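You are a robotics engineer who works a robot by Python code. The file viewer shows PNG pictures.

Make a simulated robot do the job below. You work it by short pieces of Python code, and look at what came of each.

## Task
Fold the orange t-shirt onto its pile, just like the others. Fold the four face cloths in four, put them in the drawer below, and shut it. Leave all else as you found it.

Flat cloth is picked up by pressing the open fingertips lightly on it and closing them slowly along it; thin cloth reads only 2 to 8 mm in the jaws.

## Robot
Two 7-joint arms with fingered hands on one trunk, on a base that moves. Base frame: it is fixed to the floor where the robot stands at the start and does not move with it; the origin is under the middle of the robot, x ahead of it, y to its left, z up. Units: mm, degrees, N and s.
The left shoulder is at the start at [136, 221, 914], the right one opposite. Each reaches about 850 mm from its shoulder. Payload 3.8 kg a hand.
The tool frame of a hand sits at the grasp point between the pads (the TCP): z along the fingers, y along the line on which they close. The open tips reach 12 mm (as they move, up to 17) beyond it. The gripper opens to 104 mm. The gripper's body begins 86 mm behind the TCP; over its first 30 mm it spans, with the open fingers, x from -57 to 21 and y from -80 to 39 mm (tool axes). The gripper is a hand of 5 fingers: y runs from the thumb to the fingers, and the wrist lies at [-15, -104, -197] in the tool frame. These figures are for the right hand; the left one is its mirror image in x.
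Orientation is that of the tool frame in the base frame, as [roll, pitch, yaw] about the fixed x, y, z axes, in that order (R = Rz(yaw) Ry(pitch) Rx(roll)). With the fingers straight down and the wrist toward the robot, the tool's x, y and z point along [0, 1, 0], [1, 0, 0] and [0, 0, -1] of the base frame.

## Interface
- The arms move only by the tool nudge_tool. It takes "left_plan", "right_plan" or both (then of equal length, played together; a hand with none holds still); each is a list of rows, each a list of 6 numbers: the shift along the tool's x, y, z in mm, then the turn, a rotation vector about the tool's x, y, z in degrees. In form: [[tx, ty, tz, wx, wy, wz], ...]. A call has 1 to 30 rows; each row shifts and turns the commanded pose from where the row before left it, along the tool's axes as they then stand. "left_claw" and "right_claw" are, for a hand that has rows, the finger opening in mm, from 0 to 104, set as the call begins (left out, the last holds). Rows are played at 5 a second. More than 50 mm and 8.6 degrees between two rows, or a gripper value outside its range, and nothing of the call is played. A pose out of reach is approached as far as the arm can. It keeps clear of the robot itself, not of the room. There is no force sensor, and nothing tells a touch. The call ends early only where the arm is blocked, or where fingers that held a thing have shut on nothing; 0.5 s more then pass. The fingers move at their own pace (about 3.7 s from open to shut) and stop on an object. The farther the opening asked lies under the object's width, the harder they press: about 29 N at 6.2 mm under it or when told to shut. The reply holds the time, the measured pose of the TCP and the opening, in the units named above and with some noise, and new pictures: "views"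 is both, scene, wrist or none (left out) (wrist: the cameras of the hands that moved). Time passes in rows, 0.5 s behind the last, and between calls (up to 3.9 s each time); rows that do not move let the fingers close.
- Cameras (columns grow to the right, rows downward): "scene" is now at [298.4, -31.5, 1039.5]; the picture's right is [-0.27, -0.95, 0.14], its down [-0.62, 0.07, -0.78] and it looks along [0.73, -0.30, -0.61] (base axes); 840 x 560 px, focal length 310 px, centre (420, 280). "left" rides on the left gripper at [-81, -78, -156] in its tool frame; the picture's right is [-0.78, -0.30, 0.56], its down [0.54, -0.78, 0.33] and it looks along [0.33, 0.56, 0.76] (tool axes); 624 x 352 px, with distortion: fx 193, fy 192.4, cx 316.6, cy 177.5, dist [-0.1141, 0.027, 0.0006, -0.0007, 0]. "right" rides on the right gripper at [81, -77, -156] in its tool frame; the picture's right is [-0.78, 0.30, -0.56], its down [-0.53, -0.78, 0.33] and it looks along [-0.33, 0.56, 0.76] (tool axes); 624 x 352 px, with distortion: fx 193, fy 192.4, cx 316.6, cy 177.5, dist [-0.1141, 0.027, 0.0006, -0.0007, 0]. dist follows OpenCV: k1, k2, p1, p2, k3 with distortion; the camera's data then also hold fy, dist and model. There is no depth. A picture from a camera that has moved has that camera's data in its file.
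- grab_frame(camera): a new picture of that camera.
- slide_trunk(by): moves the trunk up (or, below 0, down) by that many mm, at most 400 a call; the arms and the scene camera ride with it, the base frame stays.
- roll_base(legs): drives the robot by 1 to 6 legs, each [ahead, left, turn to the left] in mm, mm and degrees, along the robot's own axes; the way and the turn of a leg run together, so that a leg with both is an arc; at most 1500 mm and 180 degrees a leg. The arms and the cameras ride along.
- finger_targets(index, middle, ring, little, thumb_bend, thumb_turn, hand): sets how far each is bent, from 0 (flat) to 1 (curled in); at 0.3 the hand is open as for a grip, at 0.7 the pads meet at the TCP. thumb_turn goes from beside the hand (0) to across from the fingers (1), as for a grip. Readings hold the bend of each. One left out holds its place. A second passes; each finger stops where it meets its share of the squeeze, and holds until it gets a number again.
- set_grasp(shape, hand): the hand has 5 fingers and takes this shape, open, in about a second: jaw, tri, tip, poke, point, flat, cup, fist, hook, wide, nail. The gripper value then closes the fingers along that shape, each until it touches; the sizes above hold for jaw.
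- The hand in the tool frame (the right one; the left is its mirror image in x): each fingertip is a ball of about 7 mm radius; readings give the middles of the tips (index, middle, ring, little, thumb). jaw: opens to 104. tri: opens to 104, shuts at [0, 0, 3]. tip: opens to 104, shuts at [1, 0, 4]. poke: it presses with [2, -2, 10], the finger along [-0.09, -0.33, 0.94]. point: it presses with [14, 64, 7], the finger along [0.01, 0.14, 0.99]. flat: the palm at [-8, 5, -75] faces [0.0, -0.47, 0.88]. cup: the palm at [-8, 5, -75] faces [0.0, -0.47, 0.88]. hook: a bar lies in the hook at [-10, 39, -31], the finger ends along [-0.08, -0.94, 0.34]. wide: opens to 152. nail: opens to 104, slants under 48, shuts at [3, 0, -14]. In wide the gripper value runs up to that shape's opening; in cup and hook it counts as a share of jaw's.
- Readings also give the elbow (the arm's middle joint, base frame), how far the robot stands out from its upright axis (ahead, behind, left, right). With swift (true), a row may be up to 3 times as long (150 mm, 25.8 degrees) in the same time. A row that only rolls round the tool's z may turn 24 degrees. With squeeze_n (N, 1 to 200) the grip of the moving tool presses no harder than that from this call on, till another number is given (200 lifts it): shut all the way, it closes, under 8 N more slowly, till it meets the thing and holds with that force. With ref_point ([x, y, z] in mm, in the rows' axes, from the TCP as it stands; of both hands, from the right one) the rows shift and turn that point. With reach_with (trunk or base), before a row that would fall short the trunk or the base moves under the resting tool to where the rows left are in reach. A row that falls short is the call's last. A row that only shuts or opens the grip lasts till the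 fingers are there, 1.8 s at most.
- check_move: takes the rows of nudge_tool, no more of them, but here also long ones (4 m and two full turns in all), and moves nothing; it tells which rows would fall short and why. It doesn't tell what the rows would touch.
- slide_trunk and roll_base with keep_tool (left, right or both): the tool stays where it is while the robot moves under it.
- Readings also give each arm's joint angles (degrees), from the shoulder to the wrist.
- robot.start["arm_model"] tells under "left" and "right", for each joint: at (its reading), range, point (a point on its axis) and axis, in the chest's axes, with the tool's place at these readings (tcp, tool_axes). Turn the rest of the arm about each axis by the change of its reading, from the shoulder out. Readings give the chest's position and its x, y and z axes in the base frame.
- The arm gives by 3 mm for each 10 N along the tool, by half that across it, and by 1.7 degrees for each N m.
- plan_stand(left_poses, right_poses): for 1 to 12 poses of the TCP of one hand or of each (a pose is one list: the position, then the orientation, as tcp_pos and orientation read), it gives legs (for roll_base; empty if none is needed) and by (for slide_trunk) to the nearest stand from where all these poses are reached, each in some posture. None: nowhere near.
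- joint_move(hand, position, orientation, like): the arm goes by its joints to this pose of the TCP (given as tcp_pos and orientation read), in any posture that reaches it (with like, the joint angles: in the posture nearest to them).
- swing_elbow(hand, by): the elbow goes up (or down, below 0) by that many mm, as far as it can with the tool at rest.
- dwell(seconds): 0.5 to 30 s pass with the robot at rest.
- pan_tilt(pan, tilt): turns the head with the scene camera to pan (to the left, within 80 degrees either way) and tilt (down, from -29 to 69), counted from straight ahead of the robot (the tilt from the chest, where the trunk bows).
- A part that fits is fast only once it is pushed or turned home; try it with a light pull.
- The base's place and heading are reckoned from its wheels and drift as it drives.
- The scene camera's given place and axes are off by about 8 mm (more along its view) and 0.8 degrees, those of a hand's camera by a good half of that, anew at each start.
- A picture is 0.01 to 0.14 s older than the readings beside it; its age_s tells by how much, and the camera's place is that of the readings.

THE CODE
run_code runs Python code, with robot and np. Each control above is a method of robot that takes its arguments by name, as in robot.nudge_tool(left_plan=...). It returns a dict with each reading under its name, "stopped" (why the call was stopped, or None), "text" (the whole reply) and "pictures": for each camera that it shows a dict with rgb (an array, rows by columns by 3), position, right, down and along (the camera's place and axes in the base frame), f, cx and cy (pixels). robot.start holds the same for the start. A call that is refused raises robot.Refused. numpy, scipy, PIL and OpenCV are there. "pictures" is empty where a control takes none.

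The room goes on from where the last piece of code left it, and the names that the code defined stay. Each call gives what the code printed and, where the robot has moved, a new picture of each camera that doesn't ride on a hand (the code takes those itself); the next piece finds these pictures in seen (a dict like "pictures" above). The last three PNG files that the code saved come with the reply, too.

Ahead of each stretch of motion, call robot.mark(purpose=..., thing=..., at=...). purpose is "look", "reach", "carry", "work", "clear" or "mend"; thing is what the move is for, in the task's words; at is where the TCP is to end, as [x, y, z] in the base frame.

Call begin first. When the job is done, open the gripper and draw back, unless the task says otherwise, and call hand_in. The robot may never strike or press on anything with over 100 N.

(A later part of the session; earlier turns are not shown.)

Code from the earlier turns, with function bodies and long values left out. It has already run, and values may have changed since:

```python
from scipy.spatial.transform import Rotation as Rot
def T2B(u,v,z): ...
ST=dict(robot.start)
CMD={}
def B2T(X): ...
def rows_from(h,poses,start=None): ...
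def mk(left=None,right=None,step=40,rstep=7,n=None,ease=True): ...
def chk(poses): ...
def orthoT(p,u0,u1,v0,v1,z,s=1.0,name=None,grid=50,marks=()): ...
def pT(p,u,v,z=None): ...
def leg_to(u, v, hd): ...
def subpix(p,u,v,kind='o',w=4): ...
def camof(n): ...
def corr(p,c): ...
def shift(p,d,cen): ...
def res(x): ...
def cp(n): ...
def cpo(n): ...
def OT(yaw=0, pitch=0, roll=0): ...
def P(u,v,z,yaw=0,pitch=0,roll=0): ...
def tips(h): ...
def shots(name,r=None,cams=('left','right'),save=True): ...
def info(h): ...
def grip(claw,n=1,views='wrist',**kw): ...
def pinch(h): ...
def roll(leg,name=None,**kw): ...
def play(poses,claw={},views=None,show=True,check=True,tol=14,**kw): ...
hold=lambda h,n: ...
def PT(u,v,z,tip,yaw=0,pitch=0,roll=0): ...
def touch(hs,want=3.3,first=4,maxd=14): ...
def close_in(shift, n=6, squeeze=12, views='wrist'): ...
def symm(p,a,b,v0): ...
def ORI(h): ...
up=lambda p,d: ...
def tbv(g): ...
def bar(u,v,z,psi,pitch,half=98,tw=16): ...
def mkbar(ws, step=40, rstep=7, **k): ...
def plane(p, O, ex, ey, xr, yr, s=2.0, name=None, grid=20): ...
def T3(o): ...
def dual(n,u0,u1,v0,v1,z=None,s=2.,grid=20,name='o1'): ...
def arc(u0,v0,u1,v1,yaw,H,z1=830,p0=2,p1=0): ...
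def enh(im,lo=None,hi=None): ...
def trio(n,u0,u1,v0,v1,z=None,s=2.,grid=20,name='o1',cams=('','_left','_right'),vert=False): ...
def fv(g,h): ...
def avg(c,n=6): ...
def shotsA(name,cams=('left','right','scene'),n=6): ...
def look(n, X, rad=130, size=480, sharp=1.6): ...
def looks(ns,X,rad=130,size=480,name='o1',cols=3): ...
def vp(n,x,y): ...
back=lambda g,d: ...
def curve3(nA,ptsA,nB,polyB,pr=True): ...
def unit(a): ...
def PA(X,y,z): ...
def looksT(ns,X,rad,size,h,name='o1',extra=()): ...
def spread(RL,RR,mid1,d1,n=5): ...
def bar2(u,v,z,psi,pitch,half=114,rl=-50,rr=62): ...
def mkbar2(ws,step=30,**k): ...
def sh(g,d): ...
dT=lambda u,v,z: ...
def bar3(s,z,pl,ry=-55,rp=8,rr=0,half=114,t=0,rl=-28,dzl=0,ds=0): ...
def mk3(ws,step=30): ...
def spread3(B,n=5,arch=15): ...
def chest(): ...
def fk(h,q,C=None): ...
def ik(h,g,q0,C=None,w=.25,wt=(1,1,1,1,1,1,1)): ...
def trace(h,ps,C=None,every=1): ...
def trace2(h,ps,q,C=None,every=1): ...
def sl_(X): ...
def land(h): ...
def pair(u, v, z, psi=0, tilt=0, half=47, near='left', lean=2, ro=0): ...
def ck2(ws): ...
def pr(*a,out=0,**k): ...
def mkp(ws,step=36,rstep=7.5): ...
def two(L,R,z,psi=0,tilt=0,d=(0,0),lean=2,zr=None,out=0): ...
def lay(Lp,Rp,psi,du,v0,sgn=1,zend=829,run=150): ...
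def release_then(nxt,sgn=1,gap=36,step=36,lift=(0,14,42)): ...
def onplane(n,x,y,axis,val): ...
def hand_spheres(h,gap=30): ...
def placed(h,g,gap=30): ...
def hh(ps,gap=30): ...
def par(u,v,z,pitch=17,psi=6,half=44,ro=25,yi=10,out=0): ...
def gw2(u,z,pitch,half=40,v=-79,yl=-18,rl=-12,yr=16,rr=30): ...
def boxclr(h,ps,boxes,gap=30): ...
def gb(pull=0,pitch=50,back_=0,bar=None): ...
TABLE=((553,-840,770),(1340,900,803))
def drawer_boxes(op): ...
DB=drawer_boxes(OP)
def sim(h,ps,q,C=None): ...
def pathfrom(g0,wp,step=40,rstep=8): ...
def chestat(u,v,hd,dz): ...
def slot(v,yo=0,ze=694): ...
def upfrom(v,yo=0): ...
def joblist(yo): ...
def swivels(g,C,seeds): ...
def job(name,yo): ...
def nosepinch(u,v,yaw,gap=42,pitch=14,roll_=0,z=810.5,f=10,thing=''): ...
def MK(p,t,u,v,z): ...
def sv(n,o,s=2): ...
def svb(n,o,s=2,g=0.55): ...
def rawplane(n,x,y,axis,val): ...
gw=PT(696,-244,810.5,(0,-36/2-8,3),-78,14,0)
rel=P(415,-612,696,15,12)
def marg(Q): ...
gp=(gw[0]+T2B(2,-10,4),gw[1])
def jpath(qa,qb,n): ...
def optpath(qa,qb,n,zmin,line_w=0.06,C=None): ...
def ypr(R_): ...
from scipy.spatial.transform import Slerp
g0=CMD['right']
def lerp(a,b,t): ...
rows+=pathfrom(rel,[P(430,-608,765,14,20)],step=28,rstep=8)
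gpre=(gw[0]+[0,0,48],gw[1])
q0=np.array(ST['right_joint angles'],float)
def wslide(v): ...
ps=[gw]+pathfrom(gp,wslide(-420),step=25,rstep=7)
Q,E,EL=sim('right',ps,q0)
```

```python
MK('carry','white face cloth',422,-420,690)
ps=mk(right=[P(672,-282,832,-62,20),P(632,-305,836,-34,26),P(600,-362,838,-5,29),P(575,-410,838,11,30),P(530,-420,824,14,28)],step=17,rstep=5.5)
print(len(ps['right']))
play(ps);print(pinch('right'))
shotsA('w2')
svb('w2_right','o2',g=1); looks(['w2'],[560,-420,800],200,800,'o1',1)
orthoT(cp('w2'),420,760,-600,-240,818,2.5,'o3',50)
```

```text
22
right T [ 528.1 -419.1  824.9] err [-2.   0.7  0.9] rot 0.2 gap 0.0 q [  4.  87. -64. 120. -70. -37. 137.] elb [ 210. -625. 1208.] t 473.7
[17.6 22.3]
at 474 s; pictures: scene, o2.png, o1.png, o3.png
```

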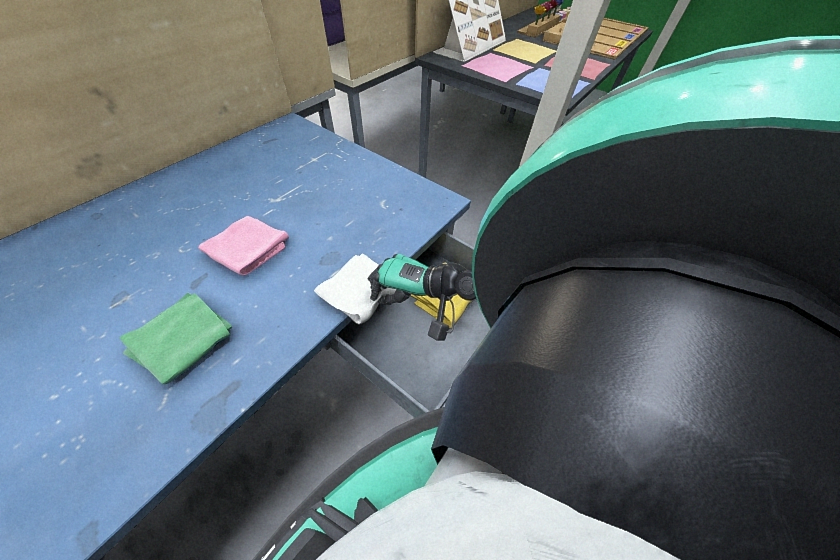

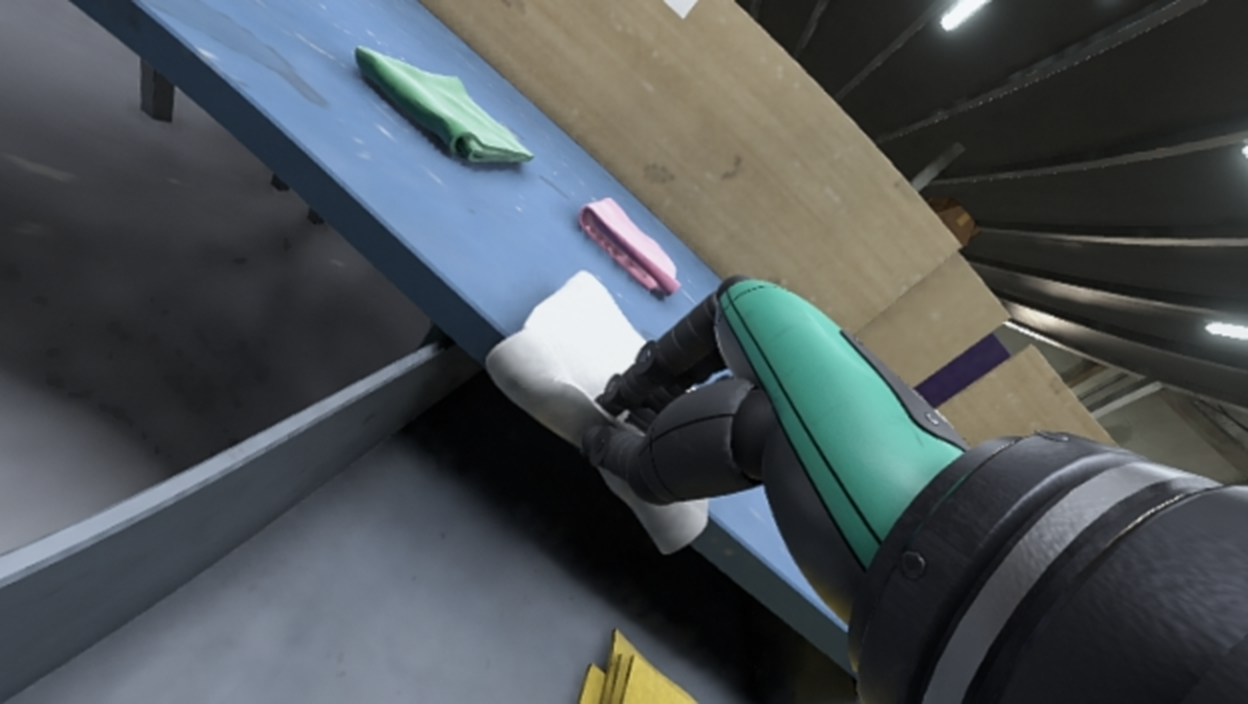

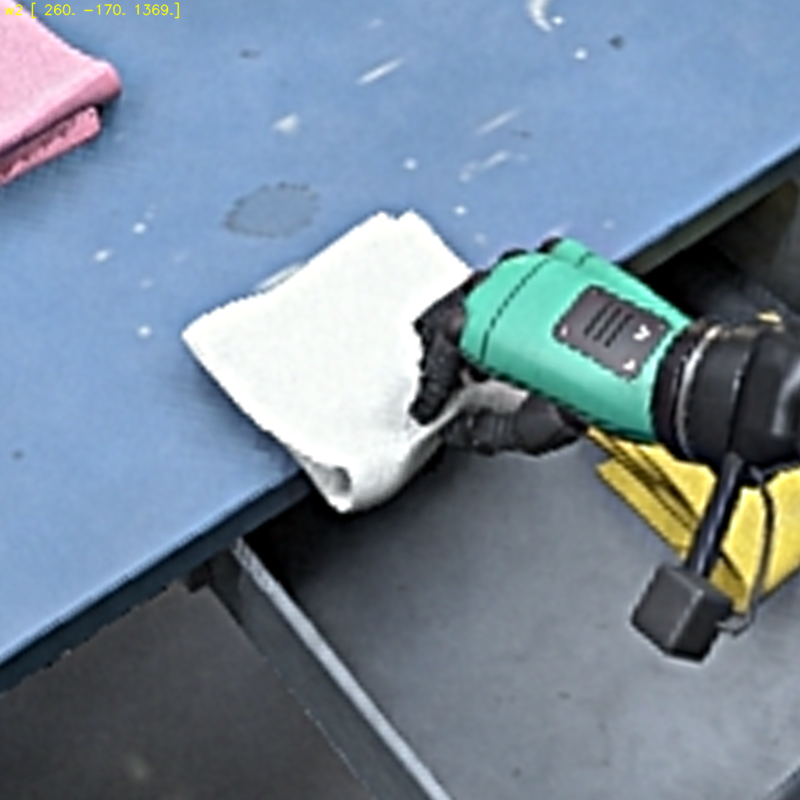

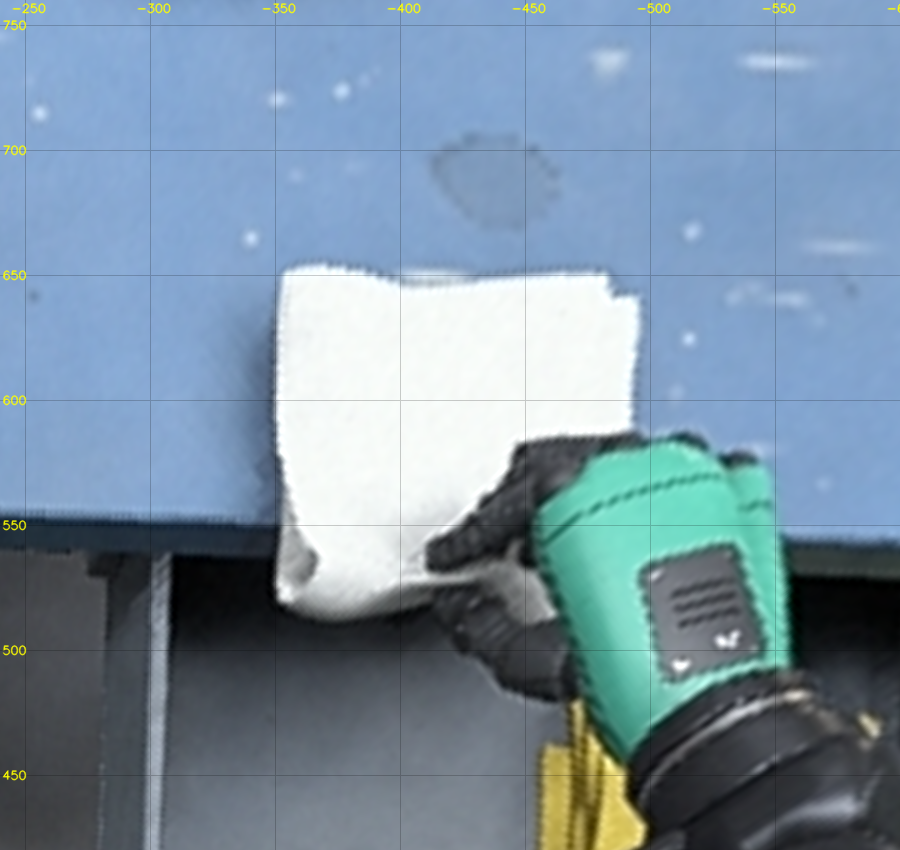

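```python
ps=mk(right=[P(514,-421,808,14,27),P(498,-421,765,14,25),P(486,-421,712,13,20),P(455,-421,700,13,16),P(422,-421,689,13,12)],step=15,rstep=4.5)
print(len(ps['right']),boxclr('right',ps['right'],DB+[TABLE],gap=0))
play(ps);print(pinch('right'))
shotsA('w3')
svb('w3_right','o2',g=.8); looks(['w3'],[480,-450,690],200,800,'o1',1)
orthoT(cp('w3'),320,660,-740,-280,672,2.2,'o3',50)
```

```text
15 [16, 18, 22, 24, 25, 25, 23, 25, 27, 33, 45, 40, 36, 33, 29]
right T [ 420.2 -419.9  690.4] err [-1.9  0.9  1.4] rot 0.3 gap 0.0 q [ -0.  75. -73. 107. -68. -35. 131.] elb [ 199. -610. 1147.] t 477.1
[17.3 21.9]
at 477 s; pictures: scene, o2.png, o1.png, o3.png
```

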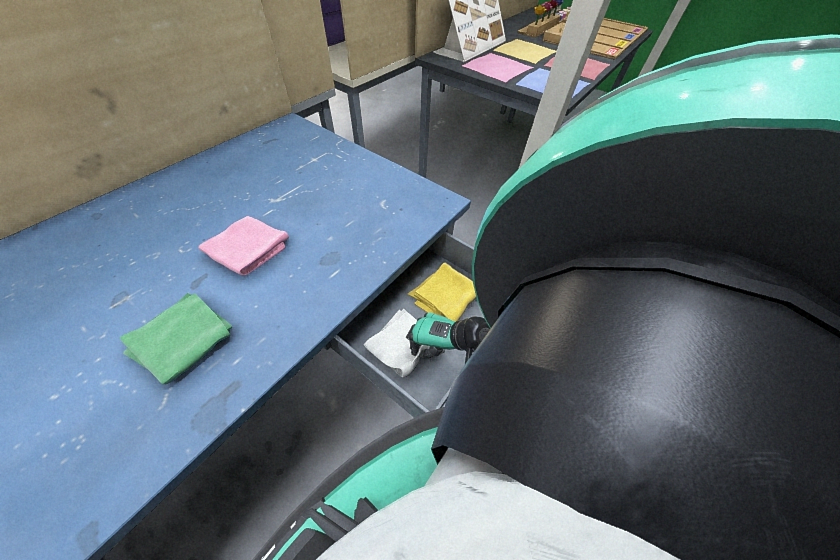

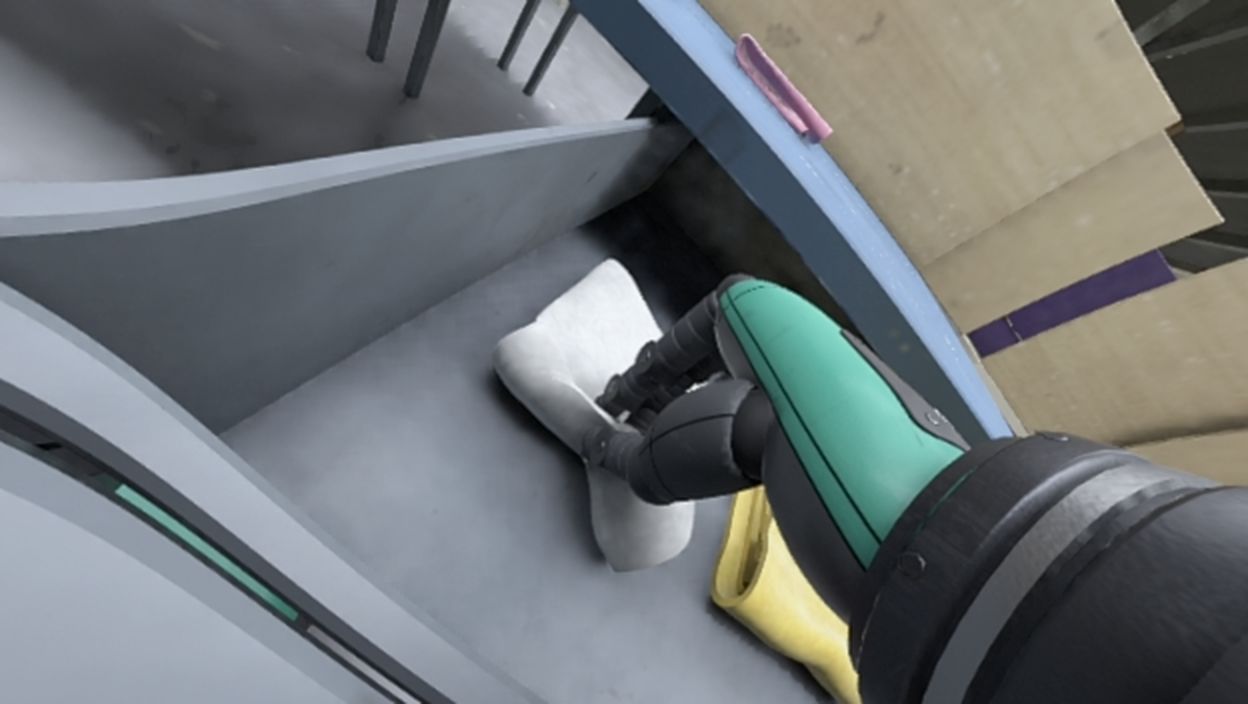

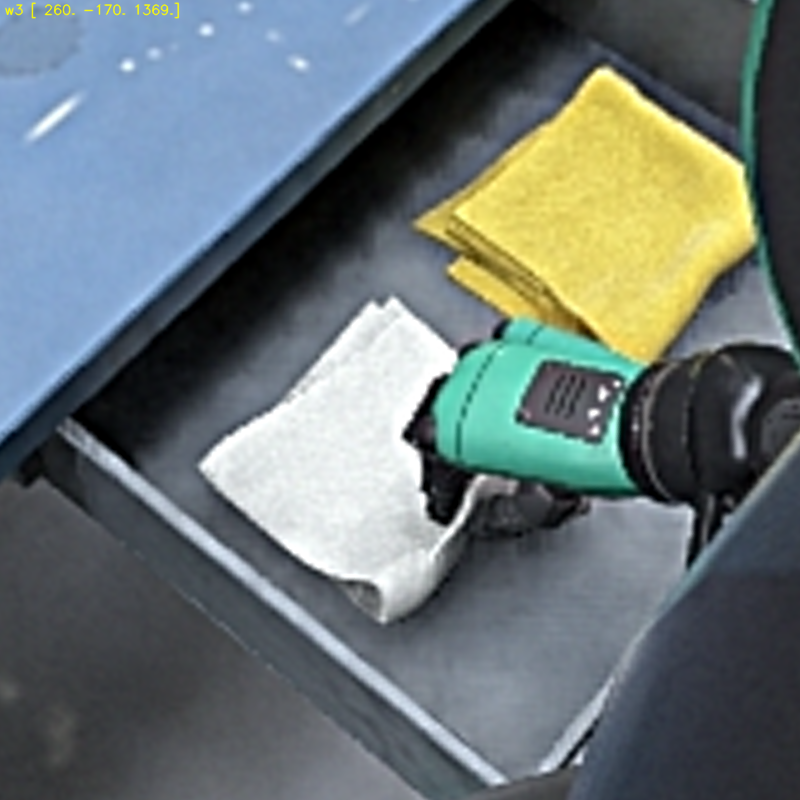

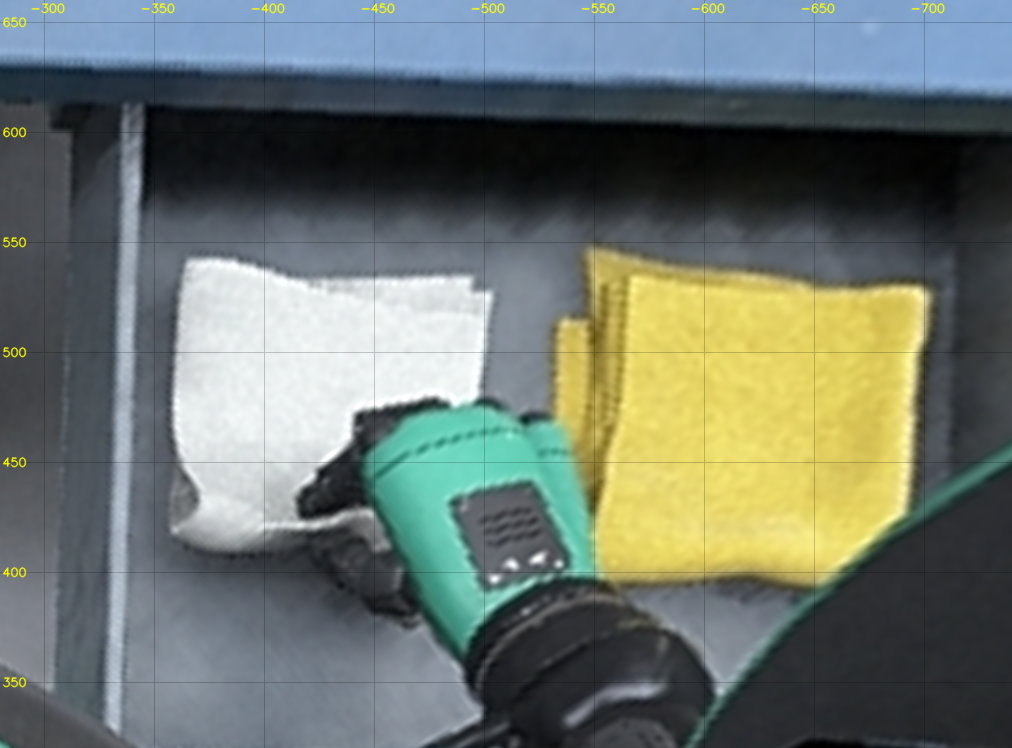

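```python
q0=np.array(ST['right_joint angles'],float)
rel=P(415,-421,695,13,12)
gg=PT(687,-131,809,(0,-38/2-8,3),6,14,0);print(B2T(gg[0]))
wp=[P(430,-418,765,13,20),P(510,-370,858,12,24),P(620,-235,885,9,20),up(gg,48)]
ps=pathfrom(rel,wp,step=40,rstep=8);Q,E,EL=sim('right',ps+[gg],q0)
for i in range(0,len(ps),2): print(B2T(ps[i][0]).round(),Q[i].round(),E[i].round(1),EL[i].round())
print(Q[-1].round(),marg(Q),boxclr('right',ps,DB+[TABLE],gap=38))
gp=(gg[0]+T2B(10,1,4),gg[1])
wg=[P(690,-150,833,20,20),P(645,-225,836,42,26),P(608,-320,838,42,29),P(580,-398,838,20,30),P(535,-421,826,6,28),P(514,-421,808,7,27),P(496,-421,770,7,25),P(478,-421,728,7,20),P(445,-421,714,7,13)]
ps=pathfrom(gp,wg,step=25,rstep=7);Q,E,EL=sim('right',ps,Q[-1])
for i in range(0,len(ps),2): print(B2T(ps[i][0]).round(),Q[i].round(),E[i].round(1),EL[i].round())
print(marg(Q),boxclr('right',ps,DB+[TABLE],gap=0))
```

```text
[ 712.33267944 -128.3374281   818.44277836]
[ 417. -421.  713.] [ -1.  79. -73. 112. -69. -38. 132.] 0.0 [ 198. -616. 1164.]
[ 436. -416.  778.] [ -1.  87. -72. 122. -72. -44. 135.] 0.0 [ 201. -625. 1206.]
[ 484. -389.  840.] [  4.  91. -67. 132. -58. -42. 124.] 0.1 [ 207. -628. 1228.]
[ 533. -347.  867.] [ 11.  84. -63. 134. -37. -42. 104.] 0.1 [ 216. -623. 1193.]
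[ 582. -285.  881.] [ 22.  68. -64. 132. -16. -51.  82.] 0.0 [ 252. -597. 1125.]
[ 631. -222.  885.] [ 31.  50. -65. 123.  -7. -60.  71.] 0.0 [ 306. -545. 1071.]
[ 681. -164.  877.] [ 38.  34. -67. 109.  -1. -65.  66.] 0.0 [ 358. -480. 1045.]
[ 712. -128.  866.] [ 42.  24. -67.  97.   0. -65.  64.] 0.0 [ 386. -435. 1040.]
[ 39.  22. -69.  90.  -4. -59.  67.] [64. 45. 74. 10. 92. 50. 37.] [32, 48, 73, 61, 52, 56, 59, 54, 58, 61, 62, 60, 55, 50, 46]
[ 715. -131.  825.] [ 40.  24. -69.  91.  -3. -56.  66.] 0.0 [ 377. -435. 1033.]
[ 689. -151.  833.] [ 38.  36. -71. 101.  -4. -44.  63.] 0.0 [ 354. -487. 1046.]
[ 663. -190.  835.] [ 38.  49. -73. 106.  -2. -25.  60.] 0.0 [ 328. -540. 1079.]
[ 640. -236.  836.] [ 37.  59. -74. 106.  -2.  -7.  58.] 0.0 [ 302. -574. 1110.]
[ 622. -282.  838.] [ 25.  65. -63. 108.  -5.   0.  58.] 0.2 [ 264. -592. 1120.]
[ 605. -328.  838.] [  6.  69. -44. 108.  -1.   6.  53.] 0.3 [ 224. -601. 1126.]
[ 590. -378.  838.] [-24.  62. -12. 113.  -2.   0.  49.] 0.1 [ 156. -587. 1107.]
[ 561. -413.  835.] [-39.  48.   3. 119.  -6.  -7.  47.] 0.0 [  91. -551. 1086.]
[ 518. -421.  812.] [-47.  37.   6. 121. -12.  -8.  44.] 0.0 [  42. -509. 1076.]
[ 495. -421.  769.] [-46.  34.   4. 115. -14.  -4.  43.] 0.0 [  37. -494. 1067.]
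[ 475. -421.  725.] [-44.  35.  -0. 110. -14.  -6.  43.] 0.0 [  46. -497. 1063.]
[ 445. -421.  714.] [-47.  39.  -2. 112. -11. -11.  43.] 0.0 [  44. -512. 1079.]
[ 19.  47.  72.  22. 150.  59. 106.] [9, 14, 17, 18, 18, 19, 19, 20, 20, 20, 20, 20, 20, 20, 17, 17, 20, 28, 32, 34, 43, 57, 60]
at 477 s; pictures: none, as the robot has not moved
```

```python
MK('clear','white face cloth',430,-418,765)
g0=CMD['right']
rows=[lerp(g0,rel,(i+1)/6) for i in range(6)]
rows+=pathfrom(rel,[P(430,-418,765,13,20)],step=28,rstep=8)
play({'right':rows},claw={'right':38},show=False); info('right')
MK('reach','green face cloth',712,-128,818)
ps=mk(right=[P(510,-370,858,12,24),P(620,-235,885,9,20),up(gg,48)],step=40,rstep=7.5)
play(ps)
shotsA('g0')
svb('g0_right','o2',g=1); looks(['g0'],[480,-500,690],220,900,'o1',1)
orthoT(cp('g0_right'),620,900,-260,0,815,2.6,'o3',50)
```

```text
right cmd [ 430. -418.  765.] err [-1.6  0.5  1.5] rot [0.2 0.1 0. ] gap 38.6 tipz [  4.9   4.6   0.  -11.5   2.4] tipy [ 25.9  25.9  27.1  27.8 -27.4] abs z [770.7 770.9 775.6 786.7 755. ]
right T [ 711.3 -126.6  867. ] err [-1.2  1.7  0.6] rot 0.5 gap 38.6 q [ 41.  24. -66.  97.   0. -65.  63.] elb [ 382. -433. 1036.] t 482.9
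at 483 s; pictures: scene, o2.png, o1.png, o3.png
```

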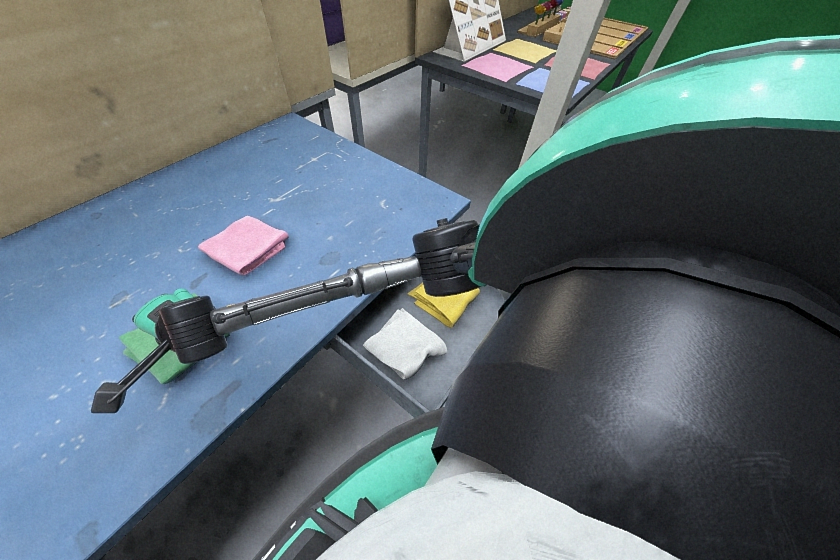

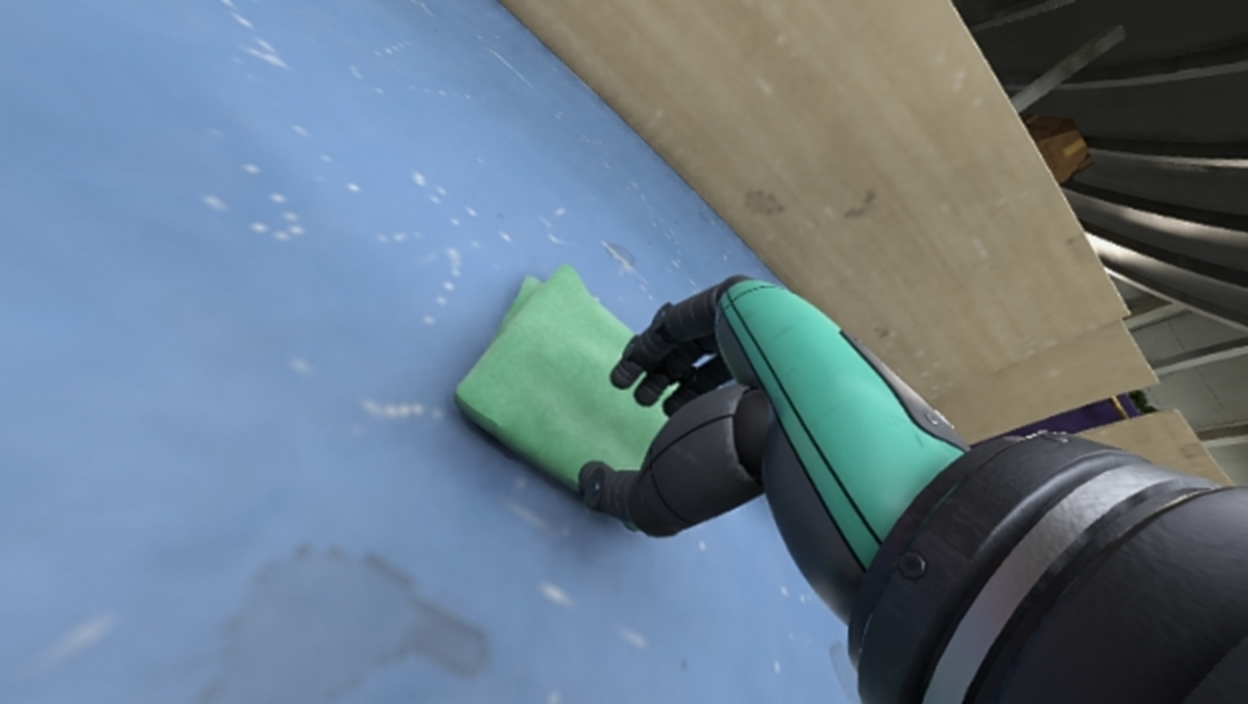

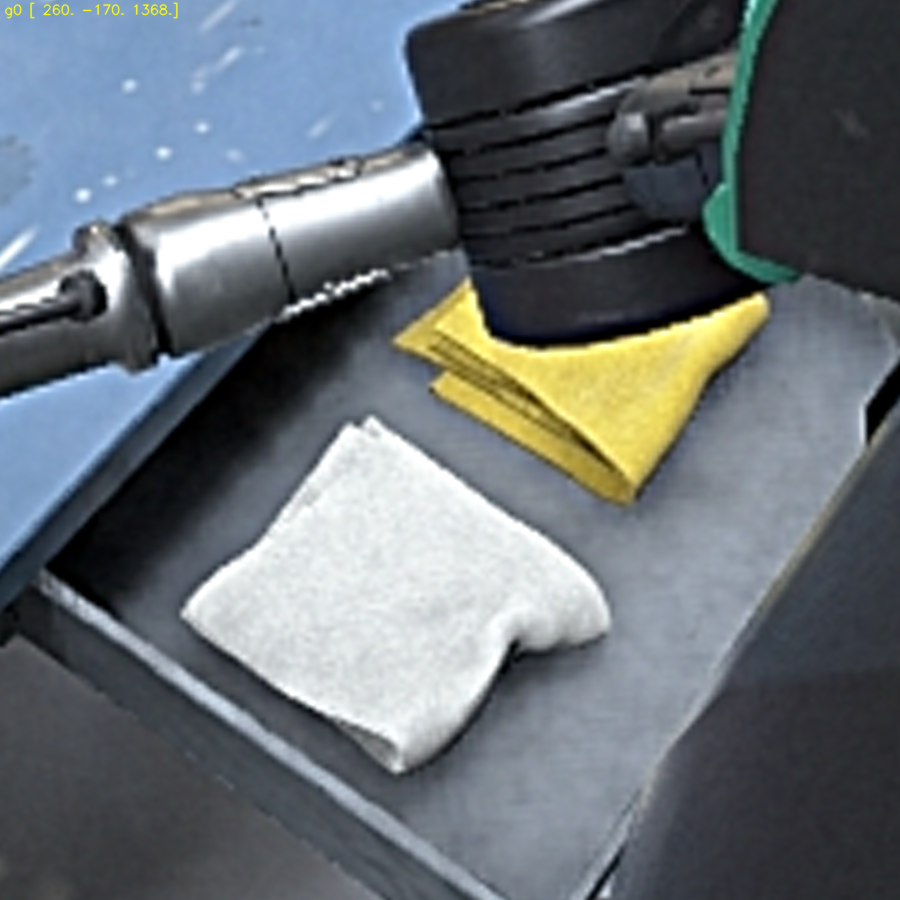

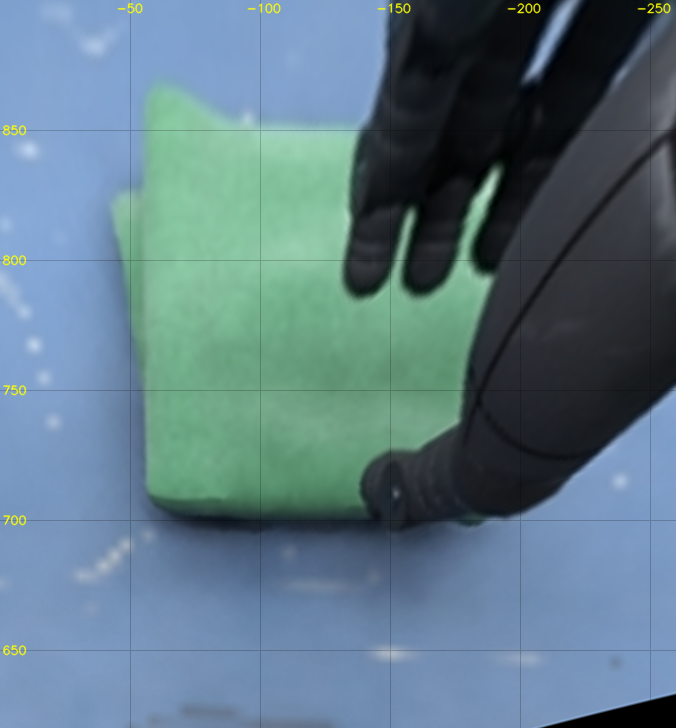

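```python
orthoT(cp('g0'),340,600,-580,-320,675,3.5,'o3',50)
looks(['g0'],[450,-430,680],110,900,'o1',1)
```

```text
at 483 s; pictures: o3.png, o1.png
```

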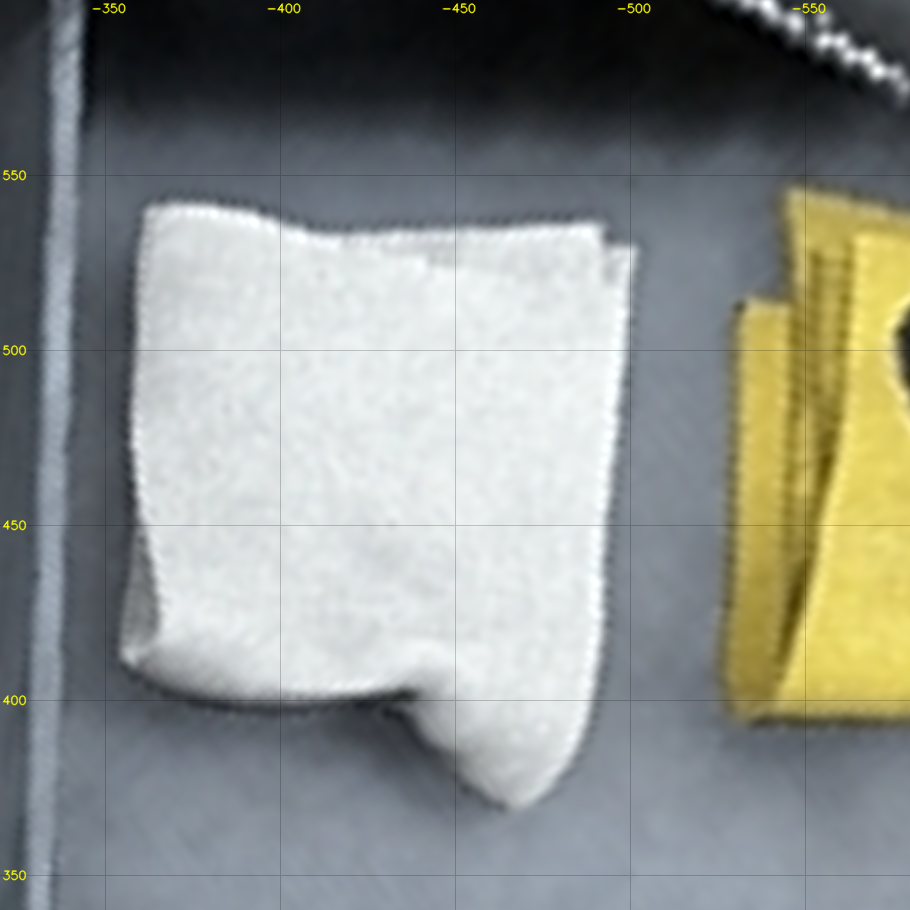

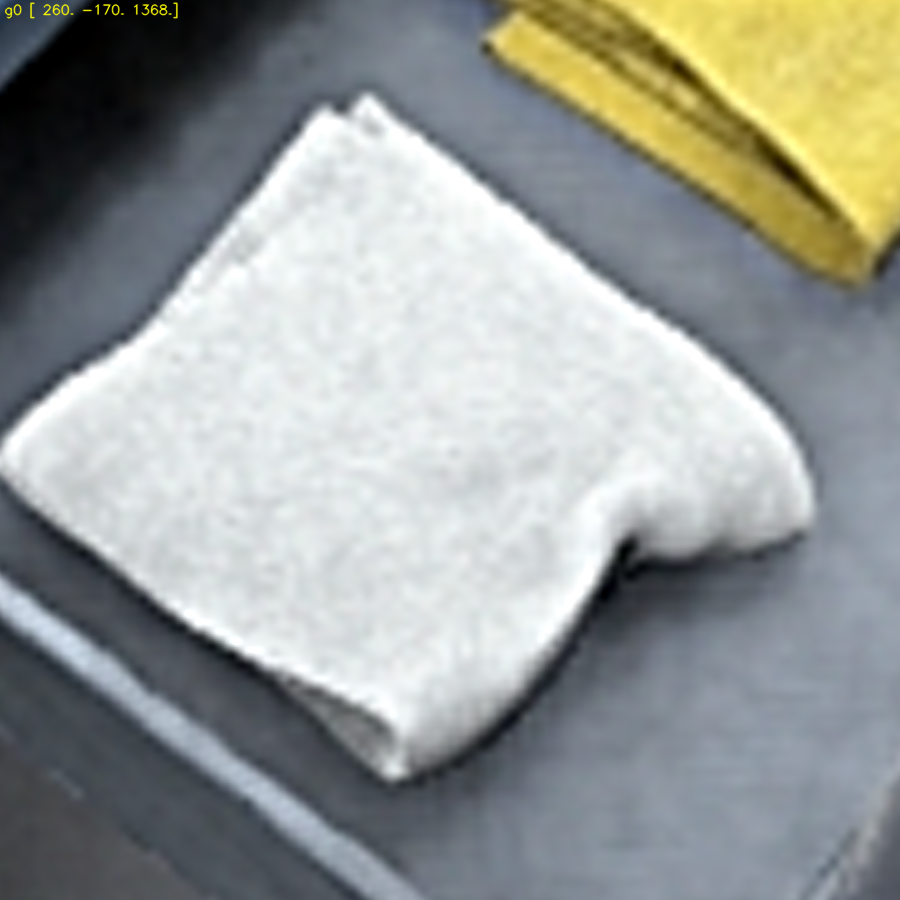

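```python
nosepinch(689,-127,6,gap=38,z=809,thing='green face cloth')
shotsA('g1')
svb('g1_right','o2',g=1)
q0=np.array(ST['right_joint angles'],float)
wg=[P(692,-148,833,14,20),P(638,-228,836,24,26),P(606,-340,838,24,28),P(596,-480,838,20,29),P(582,-580,838,14,30),P(535,-610,826,9,28),P(514,-610,808,9,27),P(496,-610,770,9,25),P(478,-610,728,9,20),P(445,-610,714,9,13)]
ps=pathfrom(CMD['right'],wg,step=25,rstep=7);Q,E,EL=sim('right',ps,q0)
for i in range(0,len(ps),2): print(B2T(ps[i][0]).round(),Q[i].round(),E[i].round(1),EL[i].round())
print(marg(Q),boxclr('right',ps,DB+[TABLE],gap=0))
```

```text
right cmd [ 714.3 -124.3  818.4] err [-2.1  1.8  2.2] rot [ 0.   0.5 -0.2] gap 38.8 tipz [  4.9   4.6   0.  -11.5   2.4] tipy [ 25.9  25.9  27.1  27.8 -27.4] abs z [822.1 822.3 827.  838.2 811.6]
right cmd [ 724.3 -123.3  822.4] err [-1.3  1.7  1.9] rot [ 0.2  0.2 -0.3] gap 1.3 tipz [  5.1   4.1   0.8 -12.    4.4] tipy [  8.2   8.    1.5   2.9 -11.8] abs z [821.3 822.2 823.8 836.6 817.2]
[20.7 23.3]
[ 715. -129.  826.] [ 38.  23. -67.  92.  -5. -57.  64.] 0.0 [ 371. -430. 1026.]
[ 683. -158.  834.] [ 33.  35. -67. 103.  -9. -48.  66.] 0.0 [ 339. -483. 1033.]
[ 653. -198.  835.] [ 28.  46. -66. 110. -14. -39.  69.] 0.0 [ 304. -531. 1053.]
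[ 632. -243.  836.] [ 22.  56. -62. 114. -20. -29.  75.] 0.0 [ 272. -565. 1079.]
[ 616. -290.  837.] [ 14.  64. -56. 116. -28. -23.  84.] 0.1 [ 243. -588. 1104.]
[ 606. -338.  838.] [  3.  69. -44. 115. -41. -16.  97.] 0.4 [ 216. -601. 1126.]
[ 602. -388.  838.] [-14.  70. -26. 113. -56. -10. 112.] 0.7 [ 189. -605. 1134.]
[ 599. -437.  838.] [-29.  60.  -3. 109. -62.   4. 111.] 0.3 [ 144. -585. 1107.]
[ 595. -486.  838.] [-32.  52.   8. 104. -60.  14. 105.] 0.1 [ 121. -566. 1088.]
[ 589. -539.  838.] [-33.  48.  15.  99. -57.  21. 100.] 0.0 [ 111. -555. 1078.]
[ 581. -583.  838.] [-33.  46.  20.  94. -55.  26.  98.] 0.0 [ 107. -550. 1073.]
[ 538. -610.  827.] [-40.  43.  27.  95. -55.  26.  96.] 0.0 [  77. -537. 1078.]
[ 505. -610.  792.] [-41.  38.  26.  93. -55.  29.  91.] 0.0 [  65. -520. 1068.]
[ 487. -610.  744.] [-37.  37.  22.  86. -56.  30.  88.] 0.0 [  73. -514. 1056.]
[ 457. -610.  717.] [-40.  40.  19.  86. -59.  26.  93.] 0.0 [  70. -527. 1071.]
[ 23.  46.  80.  28. 102.  58.  58.] [10, 15, 17, 18, 18, 19, 19, 20, 20, 20, 21, 21, 21, 21, 21, 21, 20, 20, 20, 20, 20, 17, 17, 19, 27, 31, 33, 41, 55, 59]
at 486 s; pictures: scene, o2.png
```

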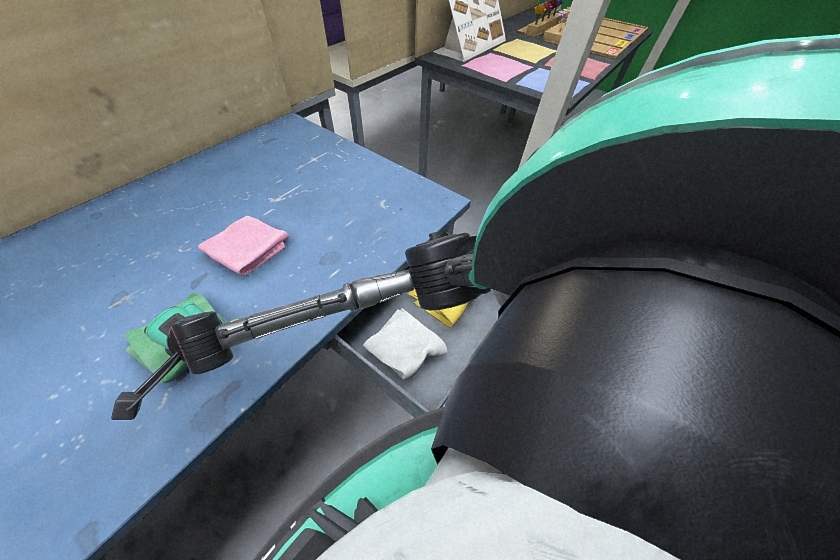

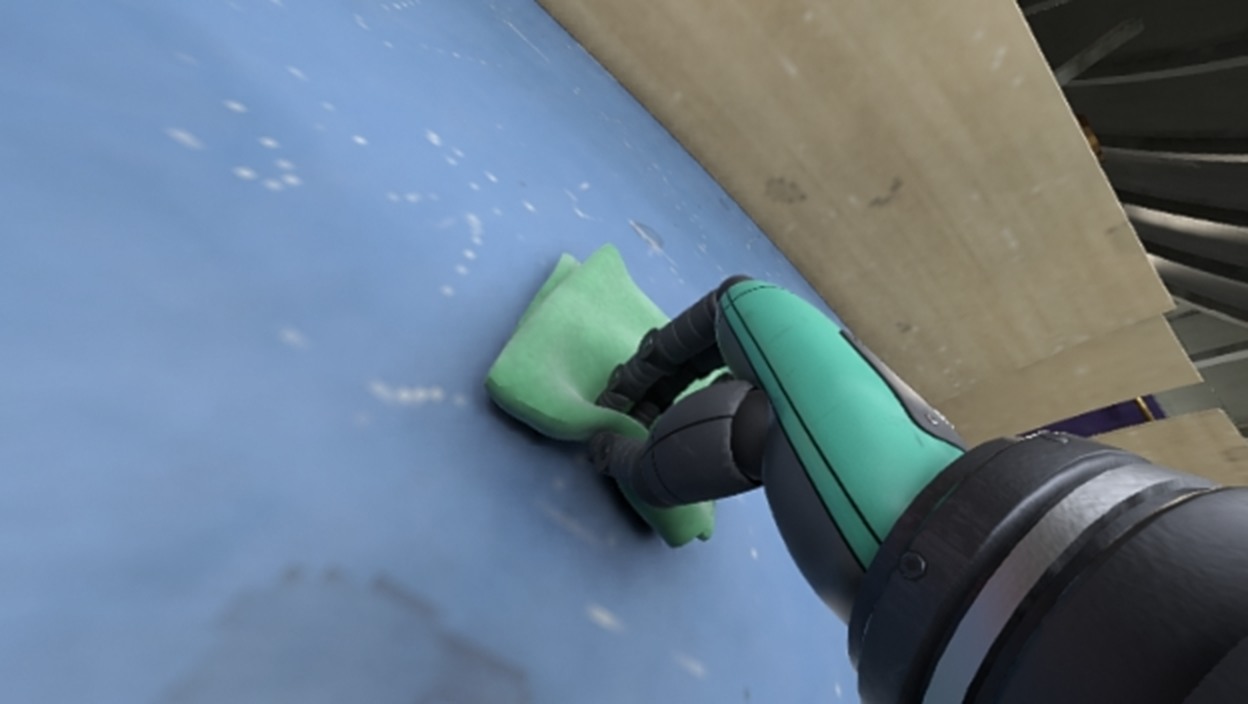

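```python
MK('carry','green face cloth',445,-610,714)
wg=[P(692,-148,833,16,20),P(638,-228,836,28,26),P(608,-340,838,30,28),P(598,-480,838,26,29),P(582,-580,838,17,30),P(535,-608,826,10,28)]
ps=mk(right=wg,step=21,rstep=5.5)
print(len(ps['right']))
play(ps);print(pinch('right'))
shotsA('g2')
svb('g2_right','o2',g=.8); looks(['g2'],[560,-600,800],200,800,'o1',1)
orthoT(cp('g2'),420,760,-780,-420,818,2.5,'o3',50)
```

```text
28
right T [ 534.3 -607.5  826.6] err [-0.7  0.5  0.6] rot 0.3 gap 0.1 q [-46.  50.  24.  96. -34.  21.  82.] elb [  82. -563. 1111.] t 492.4
[19.7 22.6]
at 492 s; pictures: scene, o2.png, o1.png, o3.png
```

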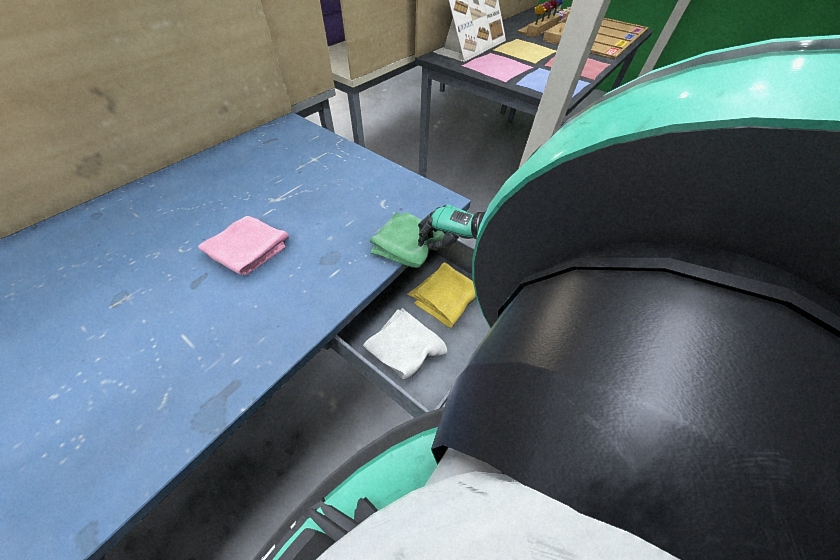

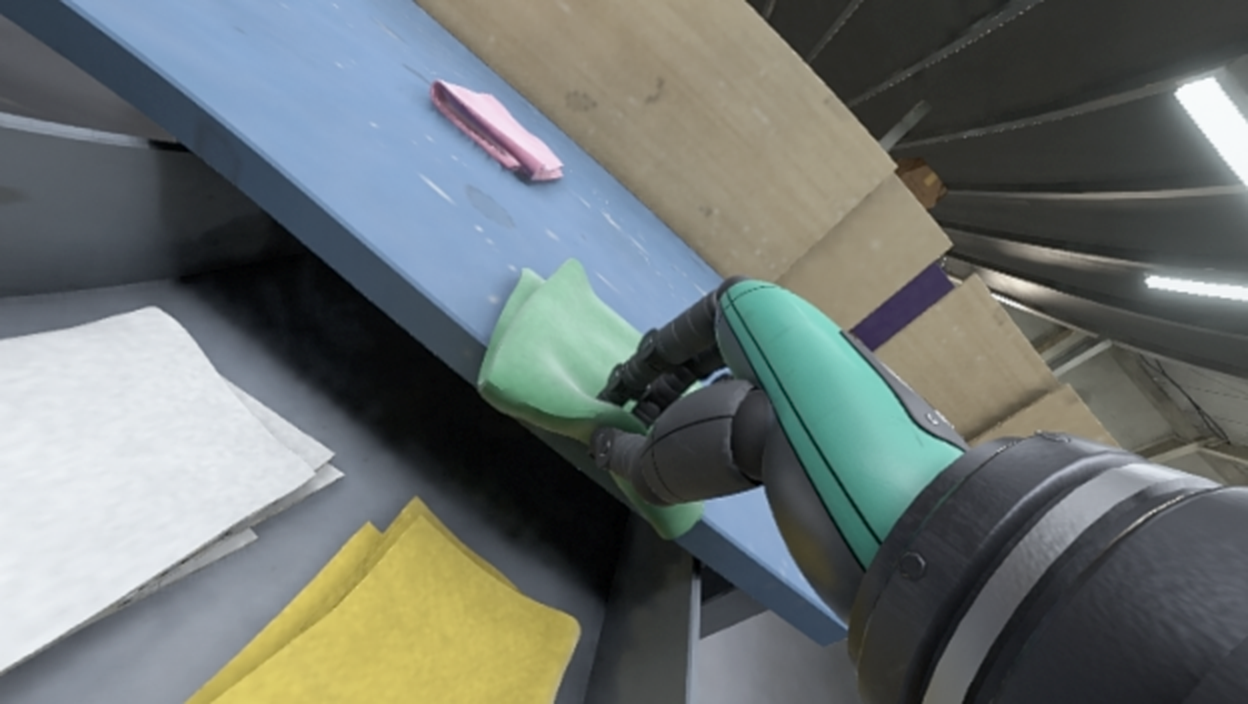

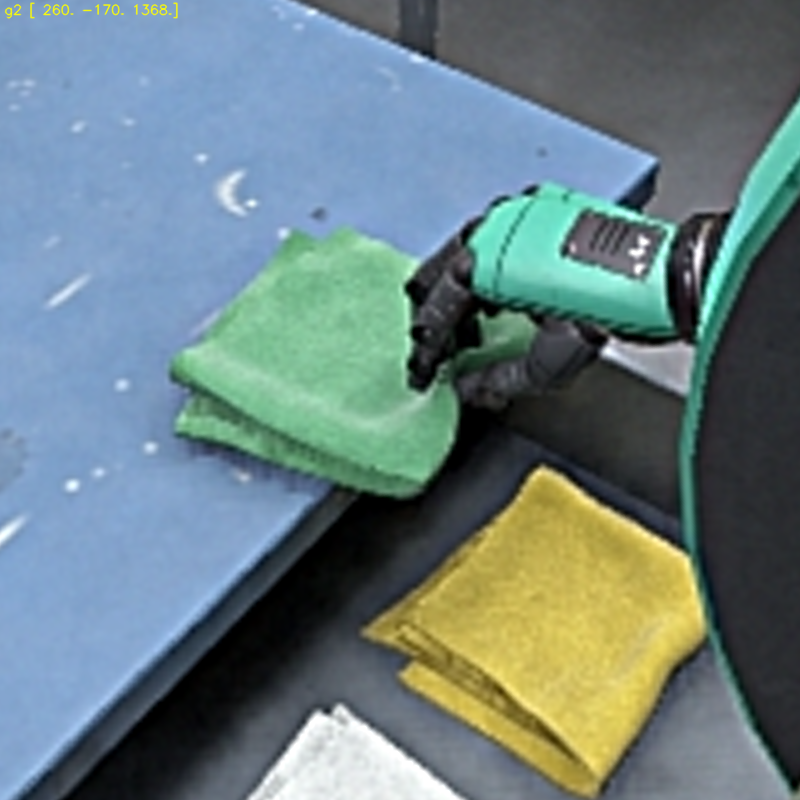

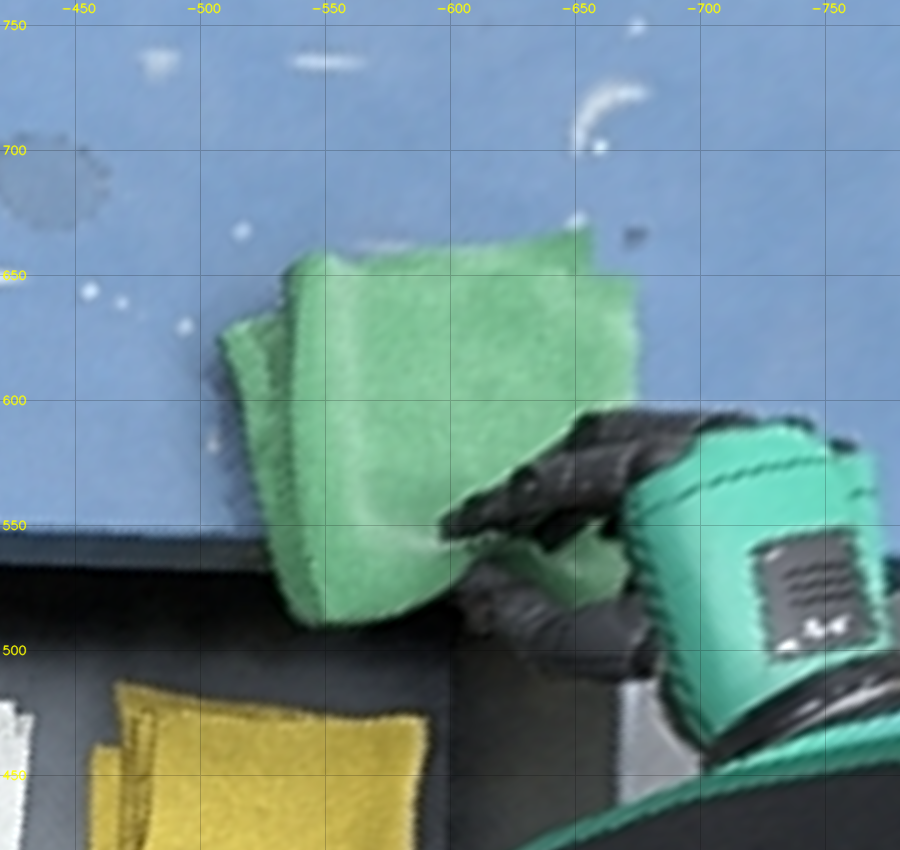

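```python
ps=mk(right=[P(514,-613,808,8,27),P(498,-617,765,7,25),P(487,-618,716,7,20),P(462,-618,712,7,16),P(436,-618,713,7,13)],step=15,rstep=4.5)
print(len(ps['right']),boxclr('right',ps['right'],DB+[TABLE],gap=0))
play(ps);print(pinch('right'))
shotsA('g3')
svb('g3_right','o2',g=.8); looks(['g3'],[480,-560,690],200,900,'o1',1)
orthoT(cp('g3'),320,660,-740,-280,685,2.2,'o3',50)
```

```text
14 [16, 18, 23, 26, 28, 29, 27, 28, 30, 34, 48, 50, 50, 50]
right T [ 434.5 -617.1  713.1] err [-1.6  0.7  0.1] rot 0.5 gap 0.0 q [-48.  49.  15.  87. -38.  19.  81.] elb [  71. -555. 1107.] t 495.6
[20.7 23.6]
at 496 s; pictures: scene, o2.png, o1.png, o3.png
```

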